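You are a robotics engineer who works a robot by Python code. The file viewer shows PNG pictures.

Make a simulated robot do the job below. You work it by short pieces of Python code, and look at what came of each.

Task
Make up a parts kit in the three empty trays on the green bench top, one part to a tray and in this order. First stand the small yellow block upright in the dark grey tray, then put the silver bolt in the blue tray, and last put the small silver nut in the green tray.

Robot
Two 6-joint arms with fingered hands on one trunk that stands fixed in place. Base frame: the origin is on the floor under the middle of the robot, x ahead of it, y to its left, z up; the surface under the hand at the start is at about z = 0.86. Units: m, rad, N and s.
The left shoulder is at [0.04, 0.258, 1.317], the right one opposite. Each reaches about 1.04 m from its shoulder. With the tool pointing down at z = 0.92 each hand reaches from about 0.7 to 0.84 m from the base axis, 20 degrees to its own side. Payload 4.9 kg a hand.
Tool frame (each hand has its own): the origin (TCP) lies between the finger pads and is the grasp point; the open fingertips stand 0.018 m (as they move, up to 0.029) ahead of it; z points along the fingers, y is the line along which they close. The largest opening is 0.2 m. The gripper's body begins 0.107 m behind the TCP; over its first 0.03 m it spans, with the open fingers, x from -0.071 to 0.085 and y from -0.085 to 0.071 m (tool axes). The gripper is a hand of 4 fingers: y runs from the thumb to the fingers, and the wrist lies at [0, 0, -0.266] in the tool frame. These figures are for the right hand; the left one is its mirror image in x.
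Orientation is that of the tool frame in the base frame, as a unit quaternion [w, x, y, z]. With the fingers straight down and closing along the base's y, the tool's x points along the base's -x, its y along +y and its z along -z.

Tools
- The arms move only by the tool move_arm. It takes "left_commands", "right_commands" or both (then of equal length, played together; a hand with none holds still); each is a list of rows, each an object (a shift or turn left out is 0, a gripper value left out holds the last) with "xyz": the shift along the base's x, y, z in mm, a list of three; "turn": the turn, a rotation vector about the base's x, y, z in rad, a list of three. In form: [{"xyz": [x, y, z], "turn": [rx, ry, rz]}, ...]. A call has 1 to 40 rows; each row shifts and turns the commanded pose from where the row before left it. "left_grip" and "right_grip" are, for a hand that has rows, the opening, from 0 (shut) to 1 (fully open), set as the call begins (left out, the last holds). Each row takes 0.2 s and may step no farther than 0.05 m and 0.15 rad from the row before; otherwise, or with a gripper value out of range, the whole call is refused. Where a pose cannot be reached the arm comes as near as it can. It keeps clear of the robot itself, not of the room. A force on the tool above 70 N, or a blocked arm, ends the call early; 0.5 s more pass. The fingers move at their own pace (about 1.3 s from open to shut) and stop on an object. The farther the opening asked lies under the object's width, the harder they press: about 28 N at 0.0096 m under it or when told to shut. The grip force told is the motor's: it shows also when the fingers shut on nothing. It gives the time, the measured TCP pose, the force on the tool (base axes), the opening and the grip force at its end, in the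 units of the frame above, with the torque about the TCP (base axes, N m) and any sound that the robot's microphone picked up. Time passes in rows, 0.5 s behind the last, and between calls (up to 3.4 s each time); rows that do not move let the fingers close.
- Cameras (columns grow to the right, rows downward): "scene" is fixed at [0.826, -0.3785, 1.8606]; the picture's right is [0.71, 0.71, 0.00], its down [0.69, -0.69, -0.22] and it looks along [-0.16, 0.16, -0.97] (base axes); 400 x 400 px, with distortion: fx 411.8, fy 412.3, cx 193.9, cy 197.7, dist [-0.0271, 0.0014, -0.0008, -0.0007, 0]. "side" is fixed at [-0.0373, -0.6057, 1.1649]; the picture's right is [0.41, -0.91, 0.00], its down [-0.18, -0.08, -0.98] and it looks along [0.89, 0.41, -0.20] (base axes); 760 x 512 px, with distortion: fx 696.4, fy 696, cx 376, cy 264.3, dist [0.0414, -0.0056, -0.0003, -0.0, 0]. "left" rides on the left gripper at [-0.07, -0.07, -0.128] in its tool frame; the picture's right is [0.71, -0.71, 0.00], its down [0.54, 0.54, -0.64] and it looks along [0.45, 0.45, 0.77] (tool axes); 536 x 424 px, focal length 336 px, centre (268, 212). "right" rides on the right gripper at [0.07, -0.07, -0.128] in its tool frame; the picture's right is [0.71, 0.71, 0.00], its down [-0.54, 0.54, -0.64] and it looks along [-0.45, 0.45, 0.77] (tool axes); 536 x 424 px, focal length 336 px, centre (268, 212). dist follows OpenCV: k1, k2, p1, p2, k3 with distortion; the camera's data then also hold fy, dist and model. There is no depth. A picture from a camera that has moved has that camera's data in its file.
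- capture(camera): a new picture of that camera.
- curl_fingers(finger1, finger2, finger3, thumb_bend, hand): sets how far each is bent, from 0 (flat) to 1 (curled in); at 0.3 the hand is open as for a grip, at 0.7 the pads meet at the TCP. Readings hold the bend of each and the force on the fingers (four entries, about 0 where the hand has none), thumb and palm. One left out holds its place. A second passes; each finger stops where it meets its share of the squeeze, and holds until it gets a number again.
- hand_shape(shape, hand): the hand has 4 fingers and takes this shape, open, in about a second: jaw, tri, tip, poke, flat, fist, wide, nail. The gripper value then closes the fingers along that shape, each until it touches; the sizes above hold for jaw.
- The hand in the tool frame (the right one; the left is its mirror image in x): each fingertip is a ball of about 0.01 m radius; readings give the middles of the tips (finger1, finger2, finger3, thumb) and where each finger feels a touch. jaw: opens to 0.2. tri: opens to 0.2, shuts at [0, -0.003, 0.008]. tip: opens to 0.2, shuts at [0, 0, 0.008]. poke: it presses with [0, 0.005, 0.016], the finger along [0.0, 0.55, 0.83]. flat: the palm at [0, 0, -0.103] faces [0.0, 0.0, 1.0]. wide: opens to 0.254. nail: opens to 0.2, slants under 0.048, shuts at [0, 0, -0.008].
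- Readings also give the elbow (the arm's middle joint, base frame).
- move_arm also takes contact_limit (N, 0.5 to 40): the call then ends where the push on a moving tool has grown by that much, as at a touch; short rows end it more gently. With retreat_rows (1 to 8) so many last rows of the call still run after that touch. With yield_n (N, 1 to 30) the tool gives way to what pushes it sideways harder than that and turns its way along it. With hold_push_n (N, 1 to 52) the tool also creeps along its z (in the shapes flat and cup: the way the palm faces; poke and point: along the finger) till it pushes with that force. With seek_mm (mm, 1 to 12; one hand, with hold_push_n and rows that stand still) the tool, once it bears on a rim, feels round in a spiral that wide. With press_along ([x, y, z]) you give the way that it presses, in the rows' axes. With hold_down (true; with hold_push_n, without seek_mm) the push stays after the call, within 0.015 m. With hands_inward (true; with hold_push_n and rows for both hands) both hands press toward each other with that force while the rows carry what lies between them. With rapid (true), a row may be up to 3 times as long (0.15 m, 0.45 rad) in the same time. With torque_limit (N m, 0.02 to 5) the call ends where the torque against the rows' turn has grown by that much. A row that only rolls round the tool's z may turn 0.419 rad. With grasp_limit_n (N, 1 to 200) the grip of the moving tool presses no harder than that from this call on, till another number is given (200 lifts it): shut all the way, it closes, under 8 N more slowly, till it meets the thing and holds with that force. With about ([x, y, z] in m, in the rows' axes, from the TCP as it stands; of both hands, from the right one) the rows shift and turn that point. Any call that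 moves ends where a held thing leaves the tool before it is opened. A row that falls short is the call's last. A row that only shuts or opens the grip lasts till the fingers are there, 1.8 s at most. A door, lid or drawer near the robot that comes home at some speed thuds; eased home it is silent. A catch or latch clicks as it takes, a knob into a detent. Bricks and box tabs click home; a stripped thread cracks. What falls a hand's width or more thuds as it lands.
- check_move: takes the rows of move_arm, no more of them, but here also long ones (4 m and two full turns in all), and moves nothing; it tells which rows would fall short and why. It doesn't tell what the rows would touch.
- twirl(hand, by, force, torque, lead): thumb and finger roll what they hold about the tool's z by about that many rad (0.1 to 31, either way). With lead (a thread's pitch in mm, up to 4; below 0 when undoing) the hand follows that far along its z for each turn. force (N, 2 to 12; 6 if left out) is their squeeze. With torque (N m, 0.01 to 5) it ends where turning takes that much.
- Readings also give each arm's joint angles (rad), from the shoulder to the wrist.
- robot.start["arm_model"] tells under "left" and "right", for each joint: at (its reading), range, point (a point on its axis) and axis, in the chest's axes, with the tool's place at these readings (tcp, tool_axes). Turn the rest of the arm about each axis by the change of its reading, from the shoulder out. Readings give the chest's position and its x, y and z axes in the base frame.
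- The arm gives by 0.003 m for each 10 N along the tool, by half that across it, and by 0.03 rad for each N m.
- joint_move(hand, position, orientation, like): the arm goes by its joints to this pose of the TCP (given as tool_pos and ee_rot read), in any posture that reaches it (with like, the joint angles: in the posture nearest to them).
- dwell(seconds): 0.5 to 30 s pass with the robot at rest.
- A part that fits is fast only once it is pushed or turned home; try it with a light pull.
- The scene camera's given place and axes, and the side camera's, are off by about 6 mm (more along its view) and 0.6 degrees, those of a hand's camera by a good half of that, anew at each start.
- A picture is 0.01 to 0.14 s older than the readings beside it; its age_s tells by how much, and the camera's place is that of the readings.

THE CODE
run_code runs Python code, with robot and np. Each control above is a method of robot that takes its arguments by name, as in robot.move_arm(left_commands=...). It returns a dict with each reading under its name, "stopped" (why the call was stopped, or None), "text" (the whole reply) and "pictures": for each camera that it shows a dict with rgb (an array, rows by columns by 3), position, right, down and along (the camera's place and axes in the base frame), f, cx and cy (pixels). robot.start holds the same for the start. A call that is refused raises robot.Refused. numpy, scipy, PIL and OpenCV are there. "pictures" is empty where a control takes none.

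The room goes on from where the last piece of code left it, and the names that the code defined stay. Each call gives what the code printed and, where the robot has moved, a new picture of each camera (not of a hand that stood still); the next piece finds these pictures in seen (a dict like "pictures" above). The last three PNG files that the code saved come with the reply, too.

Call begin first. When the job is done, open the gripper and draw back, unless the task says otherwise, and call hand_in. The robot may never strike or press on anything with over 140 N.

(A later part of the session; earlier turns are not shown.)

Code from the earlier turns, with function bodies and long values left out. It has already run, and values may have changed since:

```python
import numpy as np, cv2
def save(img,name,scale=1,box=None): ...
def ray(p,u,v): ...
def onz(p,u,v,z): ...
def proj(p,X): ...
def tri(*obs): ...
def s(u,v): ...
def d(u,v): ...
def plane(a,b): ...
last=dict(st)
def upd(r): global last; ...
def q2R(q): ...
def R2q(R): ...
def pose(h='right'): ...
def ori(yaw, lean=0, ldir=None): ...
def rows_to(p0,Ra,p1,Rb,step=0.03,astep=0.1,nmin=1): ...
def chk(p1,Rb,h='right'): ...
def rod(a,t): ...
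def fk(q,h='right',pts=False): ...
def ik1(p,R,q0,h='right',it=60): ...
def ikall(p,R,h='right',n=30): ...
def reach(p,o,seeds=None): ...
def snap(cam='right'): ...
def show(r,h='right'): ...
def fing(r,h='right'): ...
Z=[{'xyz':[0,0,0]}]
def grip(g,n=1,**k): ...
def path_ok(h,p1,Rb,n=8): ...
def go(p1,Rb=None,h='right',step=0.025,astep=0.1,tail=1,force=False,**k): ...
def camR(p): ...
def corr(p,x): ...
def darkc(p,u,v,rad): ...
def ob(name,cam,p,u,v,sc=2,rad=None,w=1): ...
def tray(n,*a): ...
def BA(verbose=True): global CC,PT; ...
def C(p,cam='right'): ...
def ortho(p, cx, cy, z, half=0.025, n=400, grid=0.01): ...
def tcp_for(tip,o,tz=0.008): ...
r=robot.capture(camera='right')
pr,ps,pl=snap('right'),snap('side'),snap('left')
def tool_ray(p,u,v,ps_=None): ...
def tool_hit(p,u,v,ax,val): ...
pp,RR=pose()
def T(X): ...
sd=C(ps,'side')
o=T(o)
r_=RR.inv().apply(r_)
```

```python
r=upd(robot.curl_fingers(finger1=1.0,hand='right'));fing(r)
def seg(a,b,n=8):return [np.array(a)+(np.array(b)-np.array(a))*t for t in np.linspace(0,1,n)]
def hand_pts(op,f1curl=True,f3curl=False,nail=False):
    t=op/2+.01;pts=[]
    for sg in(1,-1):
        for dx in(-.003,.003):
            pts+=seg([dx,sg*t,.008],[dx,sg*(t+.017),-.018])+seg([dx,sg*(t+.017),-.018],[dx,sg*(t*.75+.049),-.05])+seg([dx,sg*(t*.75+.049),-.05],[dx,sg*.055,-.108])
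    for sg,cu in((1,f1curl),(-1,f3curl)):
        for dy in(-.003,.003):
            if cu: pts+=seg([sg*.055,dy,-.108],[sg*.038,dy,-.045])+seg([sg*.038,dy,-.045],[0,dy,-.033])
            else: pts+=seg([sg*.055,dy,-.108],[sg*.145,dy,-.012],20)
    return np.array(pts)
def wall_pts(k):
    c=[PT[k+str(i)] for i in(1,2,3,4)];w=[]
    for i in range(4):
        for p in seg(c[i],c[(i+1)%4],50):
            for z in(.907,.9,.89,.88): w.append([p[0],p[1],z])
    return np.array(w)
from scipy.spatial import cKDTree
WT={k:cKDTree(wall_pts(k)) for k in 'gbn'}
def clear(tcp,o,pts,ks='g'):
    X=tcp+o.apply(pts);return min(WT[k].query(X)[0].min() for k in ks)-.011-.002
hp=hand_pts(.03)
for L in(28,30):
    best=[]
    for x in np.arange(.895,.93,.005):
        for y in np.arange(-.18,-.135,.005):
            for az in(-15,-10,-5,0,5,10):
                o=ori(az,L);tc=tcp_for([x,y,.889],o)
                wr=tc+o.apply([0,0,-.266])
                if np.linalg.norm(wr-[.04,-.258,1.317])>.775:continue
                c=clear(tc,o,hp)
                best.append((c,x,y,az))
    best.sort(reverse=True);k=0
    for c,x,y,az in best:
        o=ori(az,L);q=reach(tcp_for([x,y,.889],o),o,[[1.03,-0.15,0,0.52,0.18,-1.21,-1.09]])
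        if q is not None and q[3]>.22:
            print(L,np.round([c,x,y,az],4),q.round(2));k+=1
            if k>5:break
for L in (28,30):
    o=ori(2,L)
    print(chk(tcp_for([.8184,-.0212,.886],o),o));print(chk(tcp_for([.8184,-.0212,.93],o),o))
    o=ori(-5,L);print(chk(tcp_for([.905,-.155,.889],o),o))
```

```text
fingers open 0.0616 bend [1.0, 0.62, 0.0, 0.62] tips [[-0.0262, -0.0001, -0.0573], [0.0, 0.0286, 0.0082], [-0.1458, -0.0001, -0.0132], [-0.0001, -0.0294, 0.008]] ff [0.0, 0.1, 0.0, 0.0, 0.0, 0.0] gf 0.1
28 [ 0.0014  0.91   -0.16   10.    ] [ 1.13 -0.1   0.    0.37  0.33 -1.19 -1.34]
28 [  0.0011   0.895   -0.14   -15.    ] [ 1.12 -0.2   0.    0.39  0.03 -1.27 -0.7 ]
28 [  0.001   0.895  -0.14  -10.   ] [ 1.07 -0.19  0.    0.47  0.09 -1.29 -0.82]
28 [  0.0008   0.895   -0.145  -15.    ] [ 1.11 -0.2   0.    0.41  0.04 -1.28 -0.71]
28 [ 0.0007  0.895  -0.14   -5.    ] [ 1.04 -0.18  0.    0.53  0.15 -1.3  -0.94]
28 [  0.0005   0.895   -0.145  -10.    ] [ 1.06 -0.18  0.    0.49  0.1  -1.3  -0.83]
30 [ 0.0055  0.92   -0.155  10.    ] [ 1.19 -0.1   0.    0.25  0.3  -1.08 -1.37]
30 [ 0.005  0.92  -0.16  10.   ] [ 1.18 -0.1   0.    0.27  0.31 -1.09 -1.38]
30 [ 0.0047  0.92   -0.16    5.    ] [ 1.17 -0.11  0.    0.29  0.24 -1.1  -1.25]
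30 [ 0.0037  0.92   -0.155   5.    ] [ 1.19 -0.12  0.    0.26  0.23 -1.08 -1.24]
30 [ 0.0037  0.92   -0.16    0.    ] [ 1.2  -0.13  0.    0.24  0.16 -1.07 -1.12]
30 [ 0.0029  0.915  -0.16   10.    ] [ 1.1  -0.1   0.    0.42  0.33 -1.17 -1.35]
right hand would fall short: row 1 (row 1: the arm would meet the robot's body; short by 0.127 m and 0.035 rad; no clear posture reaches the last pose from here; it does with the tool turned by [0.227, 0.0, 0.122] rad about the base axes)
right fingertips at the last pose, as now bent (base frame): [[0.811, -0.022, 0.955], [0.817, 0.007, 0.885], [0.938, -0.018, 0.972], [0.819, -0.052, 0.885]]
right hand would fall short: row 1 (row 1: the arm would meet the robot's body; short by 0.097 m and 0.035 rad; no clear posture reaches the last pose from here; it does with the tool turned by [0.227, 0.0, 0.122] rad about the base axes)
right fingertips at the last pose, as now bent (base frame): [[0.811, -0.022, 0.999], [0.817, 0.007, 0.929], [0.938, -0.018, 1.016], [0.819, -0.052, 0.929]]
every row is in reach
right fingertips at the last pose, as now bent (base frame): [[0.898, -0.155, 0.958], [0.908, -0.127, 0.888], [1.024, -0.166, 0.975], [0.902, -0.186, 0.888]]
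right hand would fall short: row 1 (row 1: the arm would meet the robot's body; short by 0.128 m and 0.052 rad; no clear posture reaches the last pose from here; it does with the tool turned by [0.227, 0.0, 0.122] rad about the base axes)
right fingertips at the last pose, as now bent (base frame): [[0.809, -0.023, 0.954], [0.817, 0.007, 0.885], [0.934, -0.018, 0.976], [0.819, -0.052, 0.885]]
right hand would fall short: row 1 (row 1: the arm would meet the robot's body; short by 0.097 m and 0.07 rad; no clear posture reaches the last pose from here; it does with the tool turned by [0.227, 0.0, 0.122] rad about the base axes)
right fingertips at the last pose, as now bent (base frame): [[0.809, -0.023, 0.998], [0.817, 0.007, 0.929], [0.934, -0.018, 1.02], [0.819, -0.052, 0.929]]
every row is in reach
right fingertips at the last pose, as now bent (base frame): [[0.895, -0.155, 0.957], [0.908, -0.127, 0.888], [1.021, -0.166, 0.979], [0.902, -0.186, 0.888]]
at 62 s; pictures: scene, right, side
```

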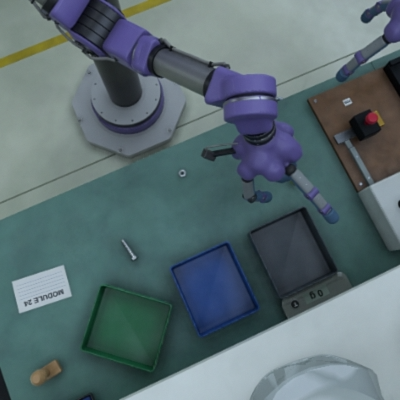

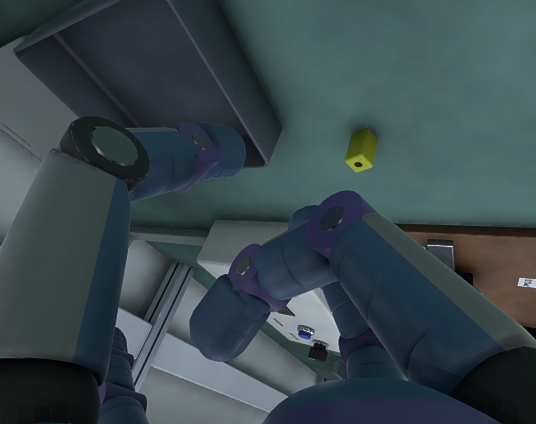

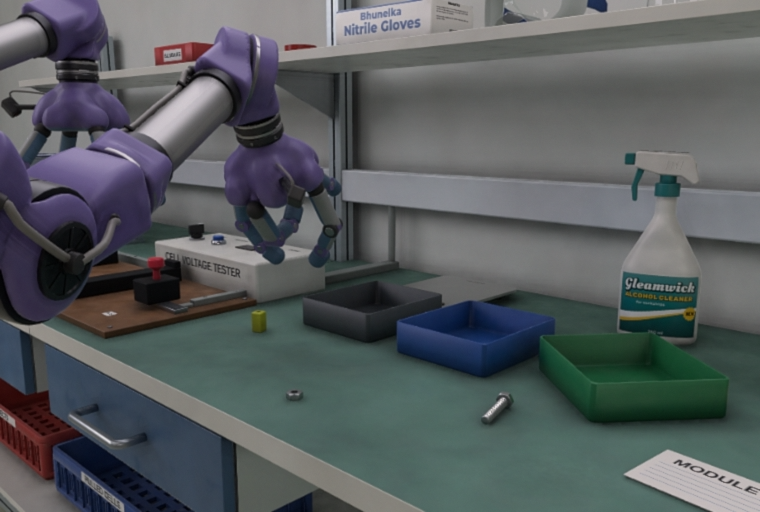

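```python
import re
def ok(p,o):
    t=chk(p,o)
    if 'every row is in reach' in t: return 'OK   '
    m=re.search(r'short by ([\d.]+) m',t)
    return ('B' if 'body' in t else 'R')+('a' if 'another posture' in t else ' ')+'%3d'%(1000*float(m.group(1)))
for L in [13,16,20,25,30,35]:
    s_=''
    for yaw in [2,8,14,20,26,32,40]:
        o=ori(yaw,L);p=tcp_for([.8184,-.0212,.886],o);q=reach(p,o,[[1.03,-0.15,0,0.52,0.18,-1.21,-1.09]])
        s_+=' | %d: %s %s'%(yaw,ok(p,o),'--' if q is None else '%.2f %.3f'%(q[0],q[1]))
    print(L,s_)
```

```text
13  | 2: OK    1.18 -0.313 | 8: OK    1.15 -0.306 | 14: OK    1.15 -0.298 | 20: OK    1.15 -0.290 | 26: OK    1.16 -0.281 | 32: OK    1.18 -0.271 | 40: OK    --
16  | 2: Ba123 1.04 -0.327 | 8: Ba110 1.03 -0.318 | 14: OK    1.02 -0.307 | 20: OK    1.02 -0.296 | 26: OK    1.03 -0.285 | 32: OK    1.05 -0.273 | 40: OK    1.08 -0.258
20  | 2: B 126 0.93 -0.344 | 8: Ba124 0.92 -0.332 | 14: Ba122 0.91 -0.318 | 20: OK    0.92 -0.304 | 26: OK    0.93 -0.289 | 32: OK    0.94 -0.274 | 40: OK    0.97 -0.254
25  | 2: B 126 0.82 -0.365 | 8: B 126 0.81 -0.349 | 14: B 126 0.81 -0.331 | 20: Ba123 0.81 -0.312 | 26: Ba117 0.82 -0.292 | 32: OK    0.84 -0.272 | 40: OK    0.87 -0.247
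30  | 2: B 128 0.73 -0.385 | 8: B 127 0.72 -0.364 | 14: B 126 0.72 -0.342 | 20: B 125 0.73 -0.318 | 26: B 124 0.74 -0.294 | 32: Ba120 0.76 -0.269 | 40: OK    0.79 -0.238
35  | 2: B 128 -- | 8: B 127 0.64 -0.379 | 14: B 127 0.64 -0.352 | 20: B 125 0.65 -0.323 | 26: B 125 0.67 -0.294 | 32: Ba124 0.69 -0.264 | 40: OK    0.72 -0.227
at 62 s; pictures: scene, side
```

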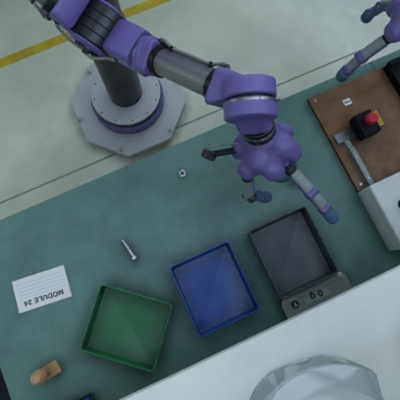

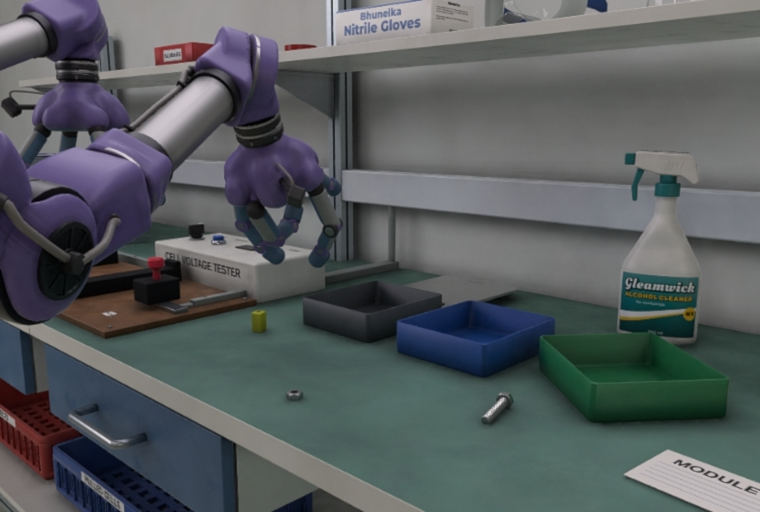

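```python
r=upd(robot.move_arm(right_commands=Z,grasp_limit_n=8));fing(r)
def pinch(b,bt=None,wait=0.5):
    r=upd(robot.curl_fingers(finger2=b,thumb_bend=b if bt is None else bt,hand='right'))
    if wait: r=upd(robot.dwell(seconds=wait))
    t=np.array(r['right_fingertips']);print('b',b,'bend',r['right_bend'],'f2',t[1],'th',t[3],'gap %.4f mid %.4f'%(t[1,1]-t[3,1]-.02,(t[1,1]+t[3,1])/2),'ff',r['right_finger forces'],'gf',r['right_grip_force'],'F',r['right_force'])
    return r
for b_ in [.64,.65,.66,.67,.68,.70,.66,.64,.62]: r=pinch(b_)
print(r['text'])
```

```text
fingers open 0.0613 bend [1.0, 0.62, 0.0, 0.62] tips [[-0.0262, -0.0001, -0.0573], [0.0, 0.0286, 0.0082], [-0.1458, -0.0001, -0.0132], [-0.0001, -0.0294, 0.008]] ff [0.1, 0.0, 0.1, 0.0, 0.0, 0.1] gf 0.1
b 0.64 bend [1.0, 0.64, 0.0, 0.64] f2 [-0.0005  0.0254  0.0074] th [-0.0002 -0.0204  0.0041] gap 0.0258 mid 0.0025 ff [0.1, 0.0, 0.1, 0.0, 0.1, 0.0] gf 0.1 F [-0.1, 0.0, -0.6]
b 0.65 bend [1.0, 0.65, 0.0, 0.65] f2 [0.0003 0.0219 0.0081] th [ 0.0004 -0.0177  0.0041] gap 0.0196 mid 0.0021 ff [0.0, 0.0, 0.0, 0.1, 0.0, 0.1] gf 0.0 F [-0.3, -0.2, 0.1]
b 0.66 bend [1.0, 0.66, 0.0, 0.66] f2 [0.0003 0.0196 0.0082] th [ 0.0001 -0.0166  0.0033] gap 0.0162 mid 0.0015 ff [0.0, 0.0, 0.0, 0.0, 0.0, 0.1] gf 0.0 F [-0.1, -0.8, 0.2]
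b 0.67 bend [1.0, 0.67, 0.0, 0.67] f2 [-0.0008  0.0165  0.0076] th [ 0.0003 -0.0133  0.004 ] gap 0.0098 mid 0.0016 ff [0.0, 0.0, 0.0, 0.0, 0.0, 0.0] gf 0.0 F [0.4, -0.5, 0.7]
b 0.68 bend [1.0, 0.68, 0.0, 0.68] f2 [-0.0003  0.014   0.0078] th [ 0.0002 -0.0098  0.0037] gap 0.0038 mid 0.0021 ff [0.0, 0.1, 0.0, 0.0, 0.0, 0.0] gf 0.1 F [0.8, 0.0, -0.4]
b 0.7 bend [1.0, 0.69, 0.0, 0.7] f2 [0.     0.0118 0.0088] th [-0.0004 -0.0058  0.0049] gap -0.0024 mid 0.0030 ff [0.1, 0.0, 0.0, 0.0, 0.0, 0.0] gf 0.1 F [0.3, -0.3, -0.4]
b 0.66 bend [1.0, 0.66, 0.0, 0.68] f2 [0.     0.0202 0.0079] th [-0.0008 -0.0183  0.0069] gap 0.0185 mid 0.0009 ff [0.1, 0.1, 0.1, 0.0, 0.0, 0.0] gf 0.0 F [-0.1, 0.3, 0.2]
b 0.64 bend [1.0, 0.64, 0.0, 0.64] f2 [-0.0002  0.025   0.0086] th [ 0.0004 -0.019   0.0046] gap 0.0240 mid 0.0030 ff [0.1, 0.0, 0.1, 0.1, 0.1, 0.0] gf 0.1 F [-0.3, -0.3, -0.6]
b 0.62 bend [1.0, 0.62, 0.0, 0.63] f2 [-0.0006  0.0294  0.0077] th [ 0.0001 -0.0224  0.0019] gap 0.0318 mid 0.0035 ff [0.0, 0.0, 0.0, 0.1, 0.0, 0.0] gf 0.1 F [1.1, -0.2, 0.9]
time_s: 76.3
left_tool_pos: [0.7807, 0.2621, 1.0497]
left_ee_rot: [-0.003, 0.977, -0.212, 0.001]
left_force: [-0.6, 0.6, 0.9]
left_mean force: [0.3, -0.3, 0.02]
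left_torque: [0.0, -0.02, 0.0]
left_opening: 0.1998
left_grip_force: 0.0
left_shape: jaw
left_bend: [0.3, 0.3, 0.3, 0.3]
left_finger forces: [0.0, 0.0, 0.0, 0.0, 0.0, 0.0]
left_fingertips: [[-0.1102, 0.0003, 0.0071], [0.0004, 0.1098, 0.0085], [0.11, -0.0004, 0.0076], [0.0005, -0.1102, 0.0079]]
left_joint angles: [1.169, 0.003, 0.0, 0.775, 1.0, -2.524, -1.0]
left_elbow: [0.395, 0.2604, 1.2009]
right_tool_pos: [0.796, -0.0996, 0.9921]
right_ee_rot: [0.228, -0.015, 0.973, 0.004]
right_force: [1.1, -0.2, 0.9]
right_mean force: [0.05, 0.14, 0.16]
right_torque: [0.02, 0.01, 0.0]
right_opening: 0.0534
right_grip_force: 0.1
right_shape: fingers
right_bend: [1.0, 0.62, 0.0, 0.63]
right_finger forces: [0.0, 0.0, 0.0, 0.1, 0.0, 0.0]
right_fingertips: [[-0.0262, -0.0001, -0.0573], [-0.0006, 0.0294, 0.0077], [-0.1458, -0.0001, -0.0132], [0.0001, -0.0224, 0.0019]]
right_joint angles: [0.761, -0.297, 0.0, 1.26, 0.349, -1.911, -0.894]
right_elbow: [0.3105, -0.1502, 1.0806]
chest position: [0.0008, -0.0003, 1.3184]
chest axes: [[1.0, 0.0, 0.0], [0.0, 1.0, 0.0], [0.0, 0.0, 1.0]]
at 76 s; pictures: scene, right, side
```

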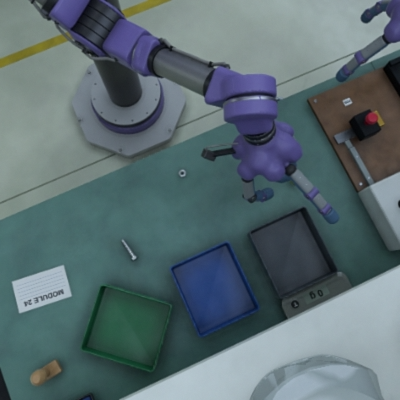

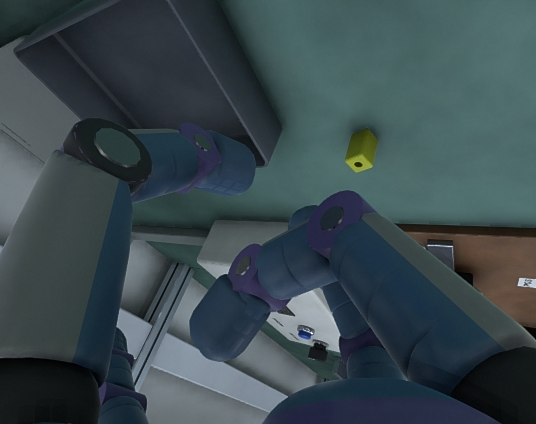

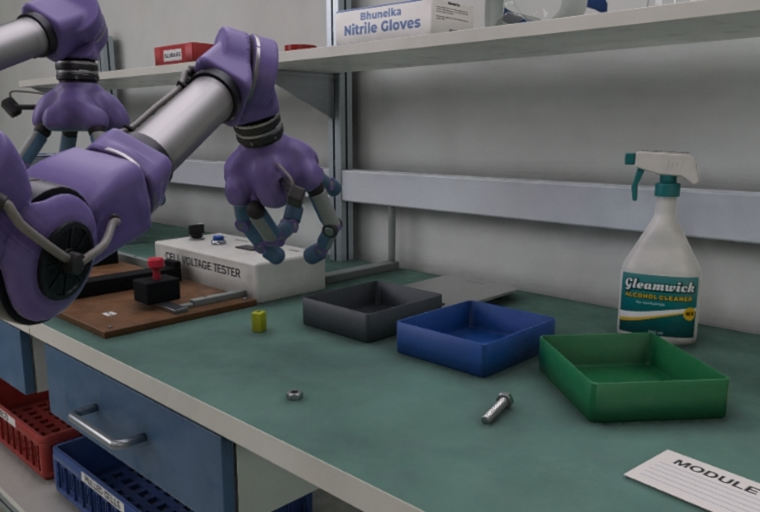

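```python
def tips(r):
    t=np.array(r['right_fingertips']);print('t',r['time_s'],'bend',r['right_bend'],'f2',t[1],'th',t[3],'gap %.4f mid %.4f'%(t[1,1]-t[3,1]-.02,(t[1,1]+t[3,1])/2),'ff',r['right_finger forces'],'gf',r['right_grip_force'],'F',r['right_force'])
for i in range(4): tips(upd(robot.dwell(seconds=0.7)))
for b_ in [.55,.62,.66]:
    tips(upd(robot.curl_fingers(finger2=b_,thumb_bend=b_,hand='right')))
    for i in range(3): tips(upd(robot.dwell(seconds=0.7)))
```

```text
t 77.0 bend [1.0, 0.62, 0.0, 0.63] f2 [-0.0006  0.0294  0.0077] th [-0.0005 -0.0219  0.0015] gap 0.0313 mid 0.0037 ff [0.0, 0.0, 0.1, 0.0, 0.1, 0.0] gf 0.0 F [0.3, -0.4, 0.2]
t 77.7 bend [1.0, 0.62, 0.0, 0.61] f2 [-0.0006  0.0294  0.0077] th [ 0.0003 -0.0212 -0.0002] gap 0.0306 mid 0.0041 ff [0.0, 0.0, 0.0, 0.1, 0.1, 0.1] gf 0.0 F [-0.6, -0.9, 0.0]
t 78.4 bend [1.0, 0.62, 0.0, 0.62] f2 [-0.0006  0.0294  0.0077] th [ 0.0003 -0.0212 -0.0002] gap 0.0306 mid 0.0041 ff [0.0, 0.1, 0.0, 0.1, 0.0, 0.0] gf 0.1 F [-0.6, -0.7, 0.2]
t 79.1 bend [1.0, 0.62, 0.0, 0.62] f2 [-0.0006  0.0294  0.0077] th [-0.0002 -0.0225  0.0001] gap 0.0319 mid 0.0034 ff [0.0, 0.0, 0.1, 0.0, 0.0, 0.1] gf 0.0 F [0.4, 0.0, -0.6]
t 80.4 bend [1.0, 0.6, 0.0, 0.56] f2 [0.0002 0.0363 0.0071] th [ 0.0002 -0.036   0.0022] gap 0.0523 mid 0.0002 ff [0.1, 0.1, 0.0, 0.0, 0.0, 0.0] gf 0.1 F [0.4, -0.1, 0.0]
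t 81.1 bend [1.0, 0.57, 0.0, 0.55] f2 [-0.0005  0.0426  0.0078] th [ 0.0007 -0.0466  0.008 ] gap 0.0692 mid -0.0020 ff [0.1, 0.0, 0.0, 0.1, 0.1, 0.0] gf 0.1 F [0.2, -0.6, -0.2]
t 81.8 bend [1.0, 0.55, 0.0, 0.55] f2 [0.0002 0.0482 0.0079] th [ 0.0007 -0.0466  0.008 ] gap 0.0748 mid 0.0008 ff [0.0, 0.1, 0.0, 0.0, 0.0, 0.0] gf 0.0 F [-0.7, -0.1, -0.9]
t 82.5 bend [1.0, 0.55, 0.0, 0.55] f2 [0.0002 0.0482 0.0079] th [ 0.0007 -0.0466  0.008 ] gap 0.0748 mid 0.0008 ff [0.0, 0.1, 0.1, 0.0, 0.0, 0.0] gf 0.0 F [0.8, -0.6, -0.2]
t 83.7 bend [1.0, 0.57, 0.0, 0.61] f2 [0.0005 0.0403 0.0097] th [ 0.0002 -0.0337  0.0094] gap 0.0540 mid 0.0033 ff [0.0, 0.0, 0.1, 0.0, 0.1, 0.1] gf 0.1 F [0.2, 0.4, -0.6]
t 84.4 bend [1.0, 0.6, 0.0, 0.62] f2 [0.0004 0.0335 0.0091] th [ 0.0005 -0.0293  0.0083] gap 0.0428 mid 0.0021 ff [0.0, 0.0, 0.0, 0.0, 0.0, 0.0] gf 0.0 F [0.1, 0.4, -0.1]
t 85.1 bend [1.0, 0.62, 0.0, 0.63] f2 [0.0002 0.0308 0.0082] th [-0.0003 -0.0276  0.007 ] gap 0.0384 mid 0.0016 ff [0.0, 0.0, 0.0, 0.0, 0.0, 0.1] gf 0.2 F [0.1, 0.2, 0.0]
t 85.8 bend [1.0, 0.62, 0.0, 0.62] f2 [0.0002 0.0308 0.0082] th [ 0.0003 -0.0245  0.0048] gap 0.0353 mid 0.0032 ff [0.0, 0.0, 0.0, 0.0, 0.0, 0.0] gf 0.0 F [-0.9, -0.3, -0.2]
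t 87.0 bend [1.0, 0.64, 0.0, 0.66] f2 [-0.0001  0.024   0.0081] th [-0.0005 -0.0153  0.0041] gap 0.0193 mid 0.0044 ff [0.0, 0.0, 0.0, 0.0, 0.0, 0.0] gf 0.1 F [0.7, -0.1, 0.6]
t 87.7 bend [1.0, 0.66, 0.0, 0.66] f2 [-0.0001  0.0208  0.0077] th [ 0.     -0.0144  0.0049] gap 0.0152 mid 0.0032 ff [0.0, 0.0, 0.1, 0.0, 0.1, 0.0] gf 0.2 F [0.5, -0.2, -0.8]
t 88.4 bend [1.0, 0.66, 0.0, 0.66] f2 [-0.0002  0.0202  0.0083] th [ 0.     -0.0144  0.0049] gap 0.0146 mid 0.0029 ff [0.0, 0.0, 0.0, 0.0, 0.0, 0.0] gf 0.2 F [0.7, 0.2, 0.2]
t 89.1 bend [1.0, 0.66, 0.0, 0.66] f2 [-0.0002  0.0202  0.0083] th [ 0.     -0.0144  0.0049] gap 0.0146 mid 0.0029 ff [0.0, 0.0, 0.0, 0.1, 0.1, 0.0] gf 0.0 F [0.6, 0.6, 0.4]
at 89 s; pictures: scene, side
```

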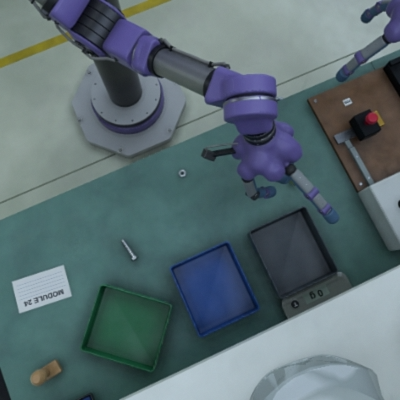

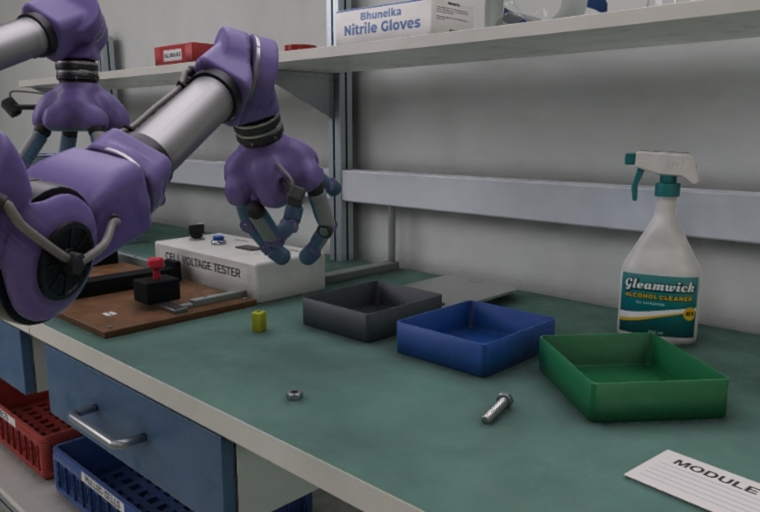

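```python
def curl(wait=0,**k):
    r=upd(robot.curl_fingers(hand='right',**k))
    if wait:r=upd(robot.dwell(seconds=wait))
    return r
tips(curl(2,finger1=.9,finger2=.55,thumb_bend=.55))
tips(curl(1,finger2=.62,thumb_bend=.62))
for i in range(3): tips(upd(robot.dwell(seconds=1)))
tips(curl(1,finger2=.66,thumb_bend=.66))
for i in range(2): tips(upd(robot.dwell(seconds=1)))
# fingers 1 and 3
curl(2,finger2=.4,thumb_bend=.4)
r=curl(4,finger1=.55,finger3=.55,thumb_bend=0.0);fing(r)
r=curl(5,finger2=1.0);fing(r)
for b_ in (.62,.66):
    r=curl(1,finger1=b_,finger3=b_);fing(r)
    for i in range(2): fing(upd(robot.dwell(seconds=1.5)))
```

```text
t 92.3 bend [0.9, 0.59, 0.0, 0.55] f2 [0.0004 0.0369 0.0076] th [ 0.0002 -0.0472  0.0073] gap 0.0641 mid -0.0051 ff [0.1, 0.0, 0.1, 0.0, 0.1, 0.0] gf 0.1 F [0.2, -0.4, 1.0]
t 94.6 bend [0.9, 0.62, 0.0, 0.62] f2 [0.0004 0.0298 0.0078] th [ 0.0003 -0.0301  0.0087] gap 0.0399 mid -0.0001 ff [0.0, 0.0, 0.0, 0.1, 0.0, 0.1] gf 0.0 F [-0.1, 0.2, 0.0]
t 95.6 bend [0.9, 0.62, 0.0, 0.62] f2 [0.0004 0.0298 0.0078] th [ 0.0003 -0.0301  0.0087] gap 0.0399 mid -0.0001 ff [0.1, 0.0, 0.1, 0.0, 0.1, 0.1] gf 0.2 F [0.3, 0.2, 0.2]
t 96.6 bend [0.9, 0.62, 0.0, 0.62] f2 [0.0004 0.0298 0.0078] th [ 0.0003 -0.0301  0.0087] gap 0.0399 mid -0.0001 ff [0.0, 0.1, 0.0, 0.0, 0.0, 0.0] gf 0.1 F [-0.5, -0.1, 0.1]
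t 97.6 bend [0.9, 0.62, 0.0, 0.62] f2 [0.0004 0.0298 0.0078] th [ 0.0003 -0.0301  0.0087] gap 0.0399 mid -0.0001 ff [0.0, 0.0, 0.0, 0.1, 0.1, 0.0] gf 0.1 F [0.0, 0.0, -0.1]
t 99.8 bend [0.9, 0.66, 0.0, 0.66] f2 [0.0001 0.0205 0.0094] th [ 0.0001 -0.0198  0.008 ] gap 0.0203 mid 0.0003 ff [0.0, 0.0, 0.0, 0.0, 0.0, 0.0] gf 0.0 F [0.1, 0.1, -0.6]
t 100.8 bend [0.9, 0.66, 0.0, 0.66] f2 [0.0001 0.0205 0.0094] th [ 0.0001 -0.0198  0.008 ] gap 0.0203 mid 0.0003 ff [0.1, 0.0, 0.0, 0.0, 0.0, 0.0] gf 0.1 F [-1.1, -0.2, -0.4]
t 101.8 bend [0.9, 0.66, 0.0, 0.66] f2 [0.0001 0.0205 0.0094] th [ 0.0001 -0.0198  0.008 ] gap 0.0203 mid 0.0003 ff [0.0, 0.0, 0.1, 0.1, 0.0, 0.0] gf 0.1 F [0.6, 0.8, -0.7]
fingers open 0.1416 bend [0.61, 0.4, 0.45, 0.14] tips [[0.0342, -0.0005, 0.0063], [-0.0002, 0.0852, 0.0085], [-0.0678, -0.0003, 0.0167], [0.0004, -0.1513, -0.0182]] ff [0.0, 0.0, 0.0, 0.1, 0.0, 0.0] gf 0.0
fingers open 0.1479 bend [0.55, 0.84, 0.45, 0.09] tips [[0.0468, -0.0007, 0.0076], [0.0006, -0.002, -0.0284], [-0.0678, -0.0003, 0.0167], [0.0003, -0.1533, -0.0211]] ff [0.0, 0.1, 0.1, 0.0, 0.0, 0.1] gf 0.1
fingers open 0.143 bend [0.62, 0.94, 0.6, 0.09] tips [[0.0294, 0.0004, 0.0085], [-0.0002, -0.0177, -0.0449], [-0.0347, -0.0002, 0.0106], [0.0003, -0.1522, -0.0199]] ff [0.0, 0.0, 0.0, 0.1, 0.0, 0.0] gf 0.0
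fingers open 0.143 bend [0.62, 1.0, 0.62, 0.09] tips [[0.0294, 0.0004, 0.0085], [-0.0001, -0.0244, -0.0575], [-0.0302, 0.0, 0.0083], [0.0003, -0.1522, -0.0199]] ff [0.0, 0.1, 0.0, 0.1, 0.1, 0.0] gf 0.1
fingers open 0.143 bend [0.62, 1.0, 0.62, 0.09] tips [[0.0294, 0.0004, 0.0085], [-0.0001, -0.0244, -0.0575], [-0.0302, 0.0, 0.0083], [0.0003, -0.1522, -0.0199]] ff [0.1, 0.0, 0.1, 0.1, 0.0, 0.0] gf 0.0
fingers open 0.141 bend [0.66, 1.0, 0.66, 0.09] tips [[0.0201, -0.0004, 0.0075], [-0.0001, -0.0244, -0.0575], [-0.0205, 0.0006, 0.0076], [0.0003, -0.1522, -0.0199]] ff [0.0, 0.0, 0.1, 0.0, 0.0, 0.0] gf 0.1
fingers open 0.141 bend [0.66, 1.0, 0.66, 0.09] tips [[0.0201, -0.0004, 0.0075], [-0.0001, -0.0244, -0.0575], [-0.0205, 0.0006, 0.0076], [0.0003, -0.1522, -0.0199]] ff [0.0, 0.1, 0.0, 0.1, 0.0, 0.0] gf 0.1
fingers open 0.141 bend [0.66, 1.0, 0.66, 0.09] tips [[0.0201, -0.0004, 0.0075], [-0.0001, -0.0244, -0.0575], [-0.0205, 0.0006, 0.0076], [0.0003, -0.1522, -0.0199]] ff [0.1, 0.0, 0.0, 0.1, 0.1, 0.0] gf 0.0
at 127 s; pictures: scene, right, side
```

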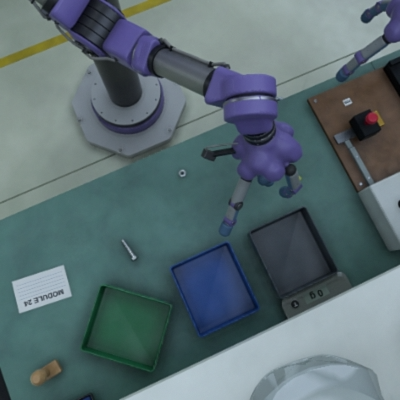

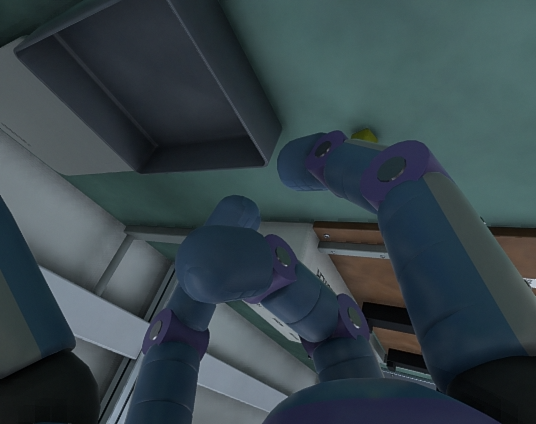

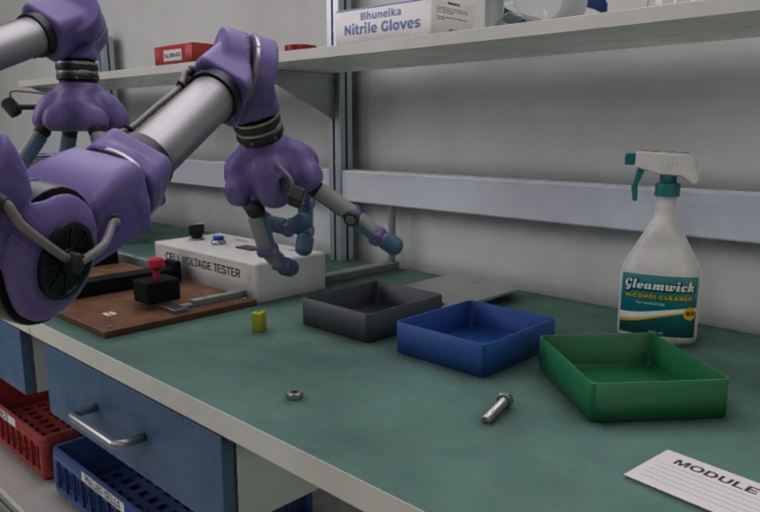

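```python
curl(3,finger1=.5,finger3=.3)
r=upd(robot.hand_shape(shape='tip',hand='right'));r=upd(robot.dwell(seconds=2));fing(r)
r=grip(0.22,3);fing(r)
r=curl(5,finger1=.93);fing(r)
tips(curl(1,finger2=.62,thumb_bend=.62))
for i in range(3): tips(upd(robot.dwell(seconds=1.5)))
tips(curl(1,finger2=.66,thumb_bend=.66))
for i in range(3): tips(upd(robot.dwell(seconds=1.5)))
tips(curl(1,finger2=.62,thumb_bend=.62))
for i in range(2): tips(upd(robot.dwell(seconds=1.5)))
```

```text
tip open 0.2002 bend [0.0, 0.3, 0.0, 0.3] tips [[0.1459, 0.0, -0.0138], [0.0001, 0.1102, 0.008], [-0.1456, 0.0005, -0.0133], [0.0002, -0.1098, 0.0076]] ff [0.0, 0.1, 0.0, 0.1, 0.0, 0.0] gf 0.0
tip open 0.0432 bend [0.0, 0.61, 0.0, 0.61] tips [[0.1475, 0.0, -0.0136], [0.0001, 0.0311, 0.0075], [-0.1456, 0.0005, -0.0133], [-0.0002, -0.0319, 0.0078]] ff [0.0, 0.0, 0.0, 0.1, 0.2, 0.0] gf 0.1
fingers open 0.0417 bend [0.53, 0.61, 0.0, 0.61] tips [[0.0466, -0.0003, 0.0152], [0.0001, 0.0311, 0.0075], [-0.1456, 0.0005, -0.0133], [-0.0002, -0.0319, 0.0078]] ff [0.0, 0.0, 0.0, 0.1, 0.0, 0.0] gf 0.0
t 146.0 bend [0.72, 0.62, 0.0, 0.62] f2 [0.     0.0301 0.0078] th [-0.0003 -0.0299  0.0088] gap 0.0400 mid 0.0001 ff [0.0, 0.0, 0.1, 0.1, 0.1, 0.1] gf 0.2 F [-1.1, -0.2, 0.1]
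t 147.5 bend [0.82, 0.62, 0.0, 0.62] f2 [0.     0.0301 0.0078] th [-0.0003 -0.0299  0.0088] gap 0.0400 mid 0.0001 ff [0.0, 0.0, 0.1, 0.0, 0.0, 0.0] gf 0.1 F [0.1, -0.5, -0.8]
t 149.0 bend [0.89, 0.62, 0.0, 0.62] f2 [0.     0.0301 0.0078] th [-0.0003 -0.0299  0.0088] gap 0.0400 mid 0.0001 ff [0.1, 0.0, 0.0, 0.1, 0.1, 0.1] gf 0.0 F [0.1, 0.2, -0.4]
t 150.5 bend [0.92, 0.62, 0.0, 0.62] f2 [0.     0.0301 0.0078] th [-0.0003 -0.0299  0.0088] gap 0.0400 mid 0.0001 ff [0.0, 0.0, 0.1, 0.1, 0.1, 0.0] gf 0.1 F [0.3, -0.9, 0.3]
t 152.8 bend [0.93, 0.66, 0.0, 0.66] f2 [0.0009 0.0201 0.0083] th [ 0.0001 -0.0194  0.0071] gap 0.0195 mid 0.0003 ff [0.0, 0.0, 0.0, 0.0, 0.0, 0.1] gf 0.0 F [-0.1, -0.9, -0.8]
t 154.3 bend [0.93, 0.66, 0.0, 0.66] f2 [0.0009 0.0201 0.0083] th [ 0.0001 -0.0194  0.0071] gap 0.0195 mid 0.0003 ff [0.0, 0.0, 0.0, 0.0, 0.1, 0.0] gf 0.1 F [0.2, 0.2, -0.6]
t 155.8 bend [0.93, 0.66, 0.0, 0.66] f2 [0.0009 0.0201 0.0083] th [ 0.0001 -0.0194  0.0071] gap 0.0195 mid 0.0003 ff [0.1, 0.0, 0.1, 0.0, 0.0, 0.0] gf 0.1 F [0.2, -1.1, 0.1]
t 157.3 bend [0.93, 0.66, 0.0, 0.66] f2 [0.0009 0.0201 0.0083] th [ 0.0001 -0.0194  0.0071] gap 0.0195 mid 0.0003 ff [0.0, 0.1, 0.0, 0.0, 0.1, 0.0] gf 0.1 F [-1.3, 0.5, 0.4]
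t 159.5 bend [0.93, 0.62, 0.0, 0.62] f2 [-0.0002  0.0298  0.0076] th [-0.0004 -0.0293  0.0073] gap 0.0391 mid 0.0003 ff [0.1, 0.0, 0.0, 0.1, 0.0, 0.0] gf 0.0 F [0.2, -0.4, 0.7]
t 161.0 bend [0.93, 0.62, 0.0, 0.62] f2 [-0.0002  0.0298  0.0076] th [-0.0004 -0.0293  0.0073] gap 0.0391 mid 0.0003 ff [0.1, 0.0, 0.0, 0.0, 0.0, 0.0] gf 0.1 F [0.3, 0.4, 0.0]
t 162.5 bend [0.93, 0.62, 0.0, 0.62] f2 [-0.0002  0.0298  0.0076] th [-0.0004 -0.0293  0.0073] gap 0.0391 mid 0.0003 ff [0.0, 0.1, 0.0, 0.0, 0.0, 0.0] gf 0.1 F [-0.6, 0.0, -0.4]
at 162 s; pictures: scene, right, side
```

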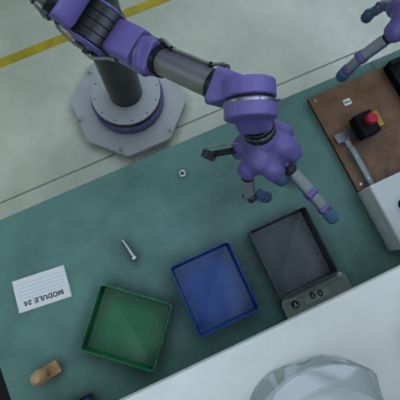

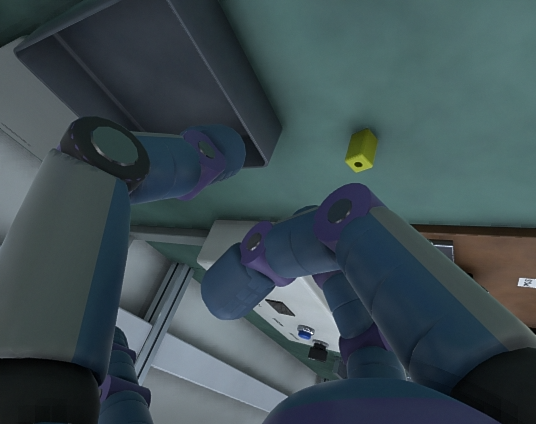

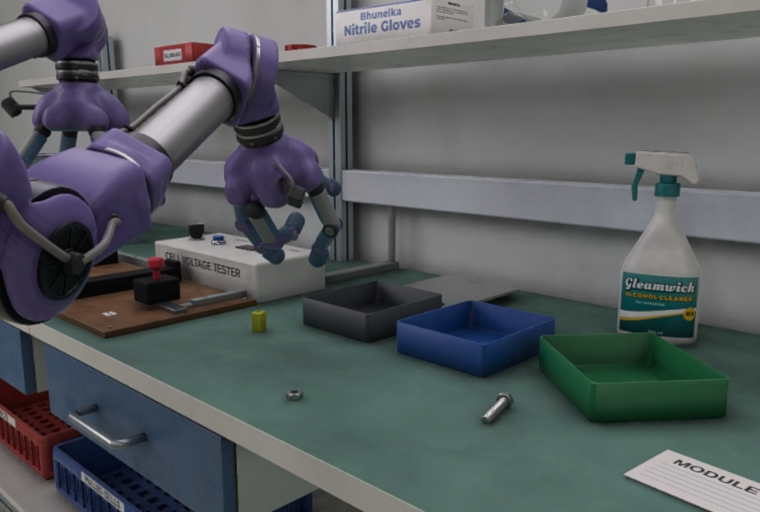

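```python
def go(p1,Rb=None,h='right',step=0.02,astep=0.07,tail=2,force=False,quiet=False,**k):
    p0,Ra=pose(h)
    if Rb is None:Rb=Ra
    rows=rows_to(p0,Ra,p1,Rb,step,astep)+Z*tail
    t=robot.check_move(**{h+'_commands':rows})['text']
    if 'every row is in reach' not in t and not force: raise Exception(t)
    r=upd(robot.move_arm(**{h+'_commands':rows},**k))
    if not quiet: show(r,h)
    return r
def tipmid():
    pp,RR=pose();t=np.array(last['right_fingertips']);return pp+RR.apply((t[1]+t[3])/2)
def err(tip,o):
    pp,RR=pose();print('tipmid',pp+RR.apply([0,0,.008]),'err mm',((pp+RR.apply([0,0,.008])-tip)*1000).round(1),'ang deg',np.degrees((RR*o.inv()).as_rotvec()).round(2))
B=np.array([.8184,-.0212,.886])
o1=ori(5,13)
go(tcp_for([.8184,-.10,.96],o1),o1)
for z in (.93,.886): print(z,ok(tcp_for([B[0],B[1],z],o1),o1),ok(tcp_for([B[0],B[1],z],ori(5,12)),ori(5,12)),ok(tcp_for([B[0],B[1],z],ori(3,12)),ori(3,12)))
```

```text
stopped None t 163.8 pos [0.8158, -0.1018, 0.9673] rot [0.112, -0.042, 0.993, 0.004] F [-0.3, 0.2, 0.1] open 0.0469 gf 0.0 q [1.038, -0.225, 0.0, 0.768, 0.497, -1.944, -0.86]
0.93 OK    OK    OK   
0.886 OK    R   5 R   5
at 164 s; pictures: scene, right, side
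```

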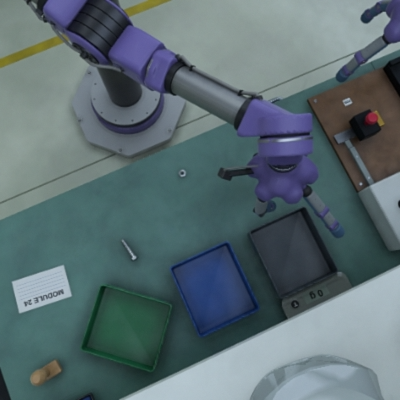

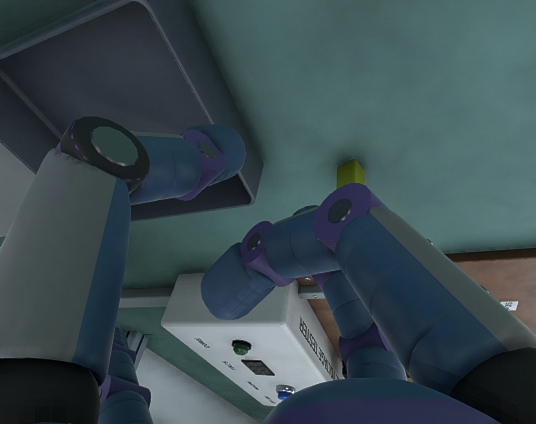

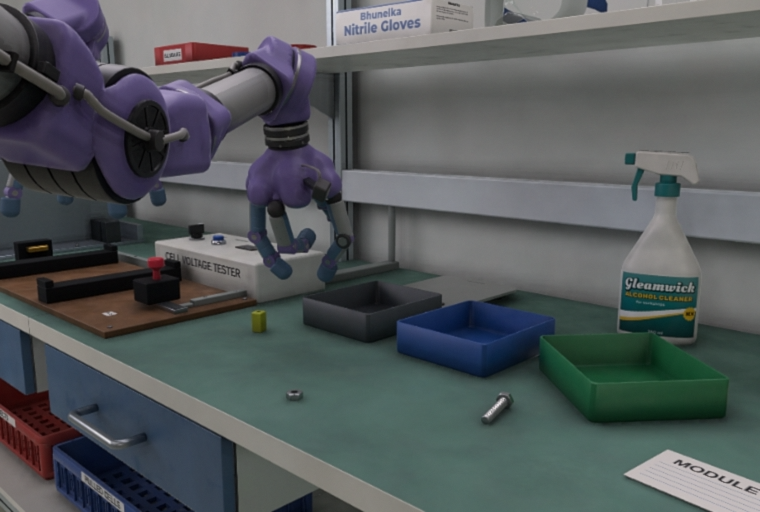

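```python
for y_,L in ((4,13.5),(5,13.5),(5,14),(6,14),(7,14)):
    o=ori(y_,L);print(y_,L,[ok(tcp_for([B[0],B[1],z],o),o) for z in (.925,.905,.886)])
o1=ori(6,13.5)
go(tcp_for([B[0],B[1],.925],o1),o1);err([B[0],B[1],.925],o1)
p=snap('right');save(np.hstack([ortho(C(p),B[0],B[1],.8934,.02)]),'a.png')
```

```text
4 13.5 ['OK   ', 'OK   ', 'OK   ']
5 13.5 ['OK   ', 'OK   ', 'OK   ']
5 14 ['OK   ', 'OK   ', 'OK   ']
6 14 ['OK   ', 'OK   ', 'OK   ']
7 14 ['OK   ', 'OK   ', 'OK   ']
stopped None t 165.4 pos [0.8163, -0.0198, 0.931] rot [0.118, -0.054, 0.992, 0.007] F [0.4, 0.0, 0.6] open 0.0469 gf 0.1 q [1.112, -0.319, 0.0, 0.525, 0.344, -1.709, -0.883]
tipmid [ 0.8182 -0.0196  0.9232] err mm [-0.2  1.6 -1.8] ang deg [ 0.07 -0.06  0.24]
at 165 s; pictures: scene, right, side, a.png
```

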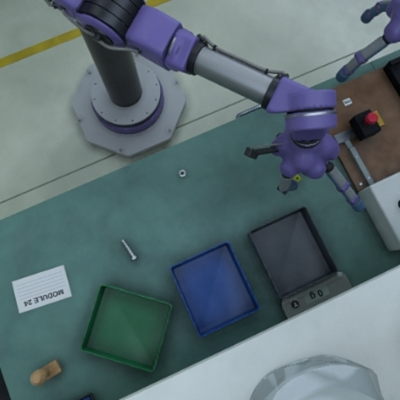

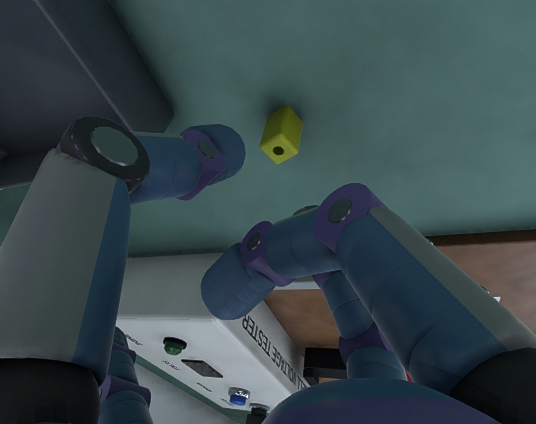

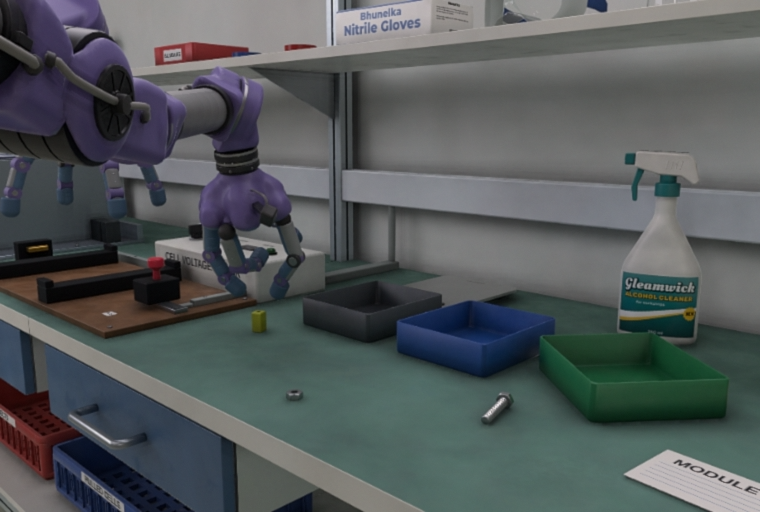

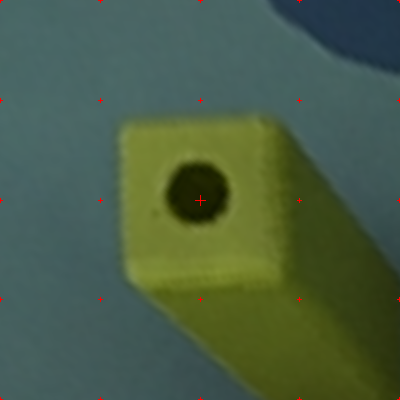

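```python
o1=ori(3.5,13.5);B=np.array([.8190,-.0210,.885])
go(tcp_for([B[0],B[1],.908],o1),o1,step=.01);err([B[0],B[1],.908],o1)
go(tcp_for(B,o1),o1,step=.005,contact_limit=4);err(B,o1)
p=snap('right');save(ortho(C(p),B[0],B[1],.8934,.02),'a.png');save(p['rgb'],'b.png',4,(150,80,400,280))
save(snap('side')['rgb'],'c.png',8,(210,270,310,350))
```

```text
stopped None t 166.3 pos [0.818, -0.0225, 0.9181] rot [0.118, -0.03, 0.993, 0.005] F [-0.5, 0.1, -0.1] open 0.0469 gf 0.0 q [1.131, -0.316, 0.0, 0.456, 0.312, -1.644, -0.852]
tipmid [ 0.8199 -0.0224  0.9103] err mm [ 0.9 -1.4  2.3] ang deg [ 0.17 -0.05 -0.02]
stopped None t 168.1 pos [0.818, -0.0224, 0.8924] rot [0.114, -0.03, 0.993, 0.003] F [0.2, -0.2, 0.7] open 0.0469 gf 0.1 q [1.196, -0.311, 0.0, 0.274, 0.265, -1.503, -0.883]
tipmid [ 0.8198 -0.0223  0.8846] err mm [ 0.8 -1.3 -0.4] ang deg [-0.07  0.4  -0.05]
at 168 s; pictures: scene, right, side, a.png, b.png, c.png
```

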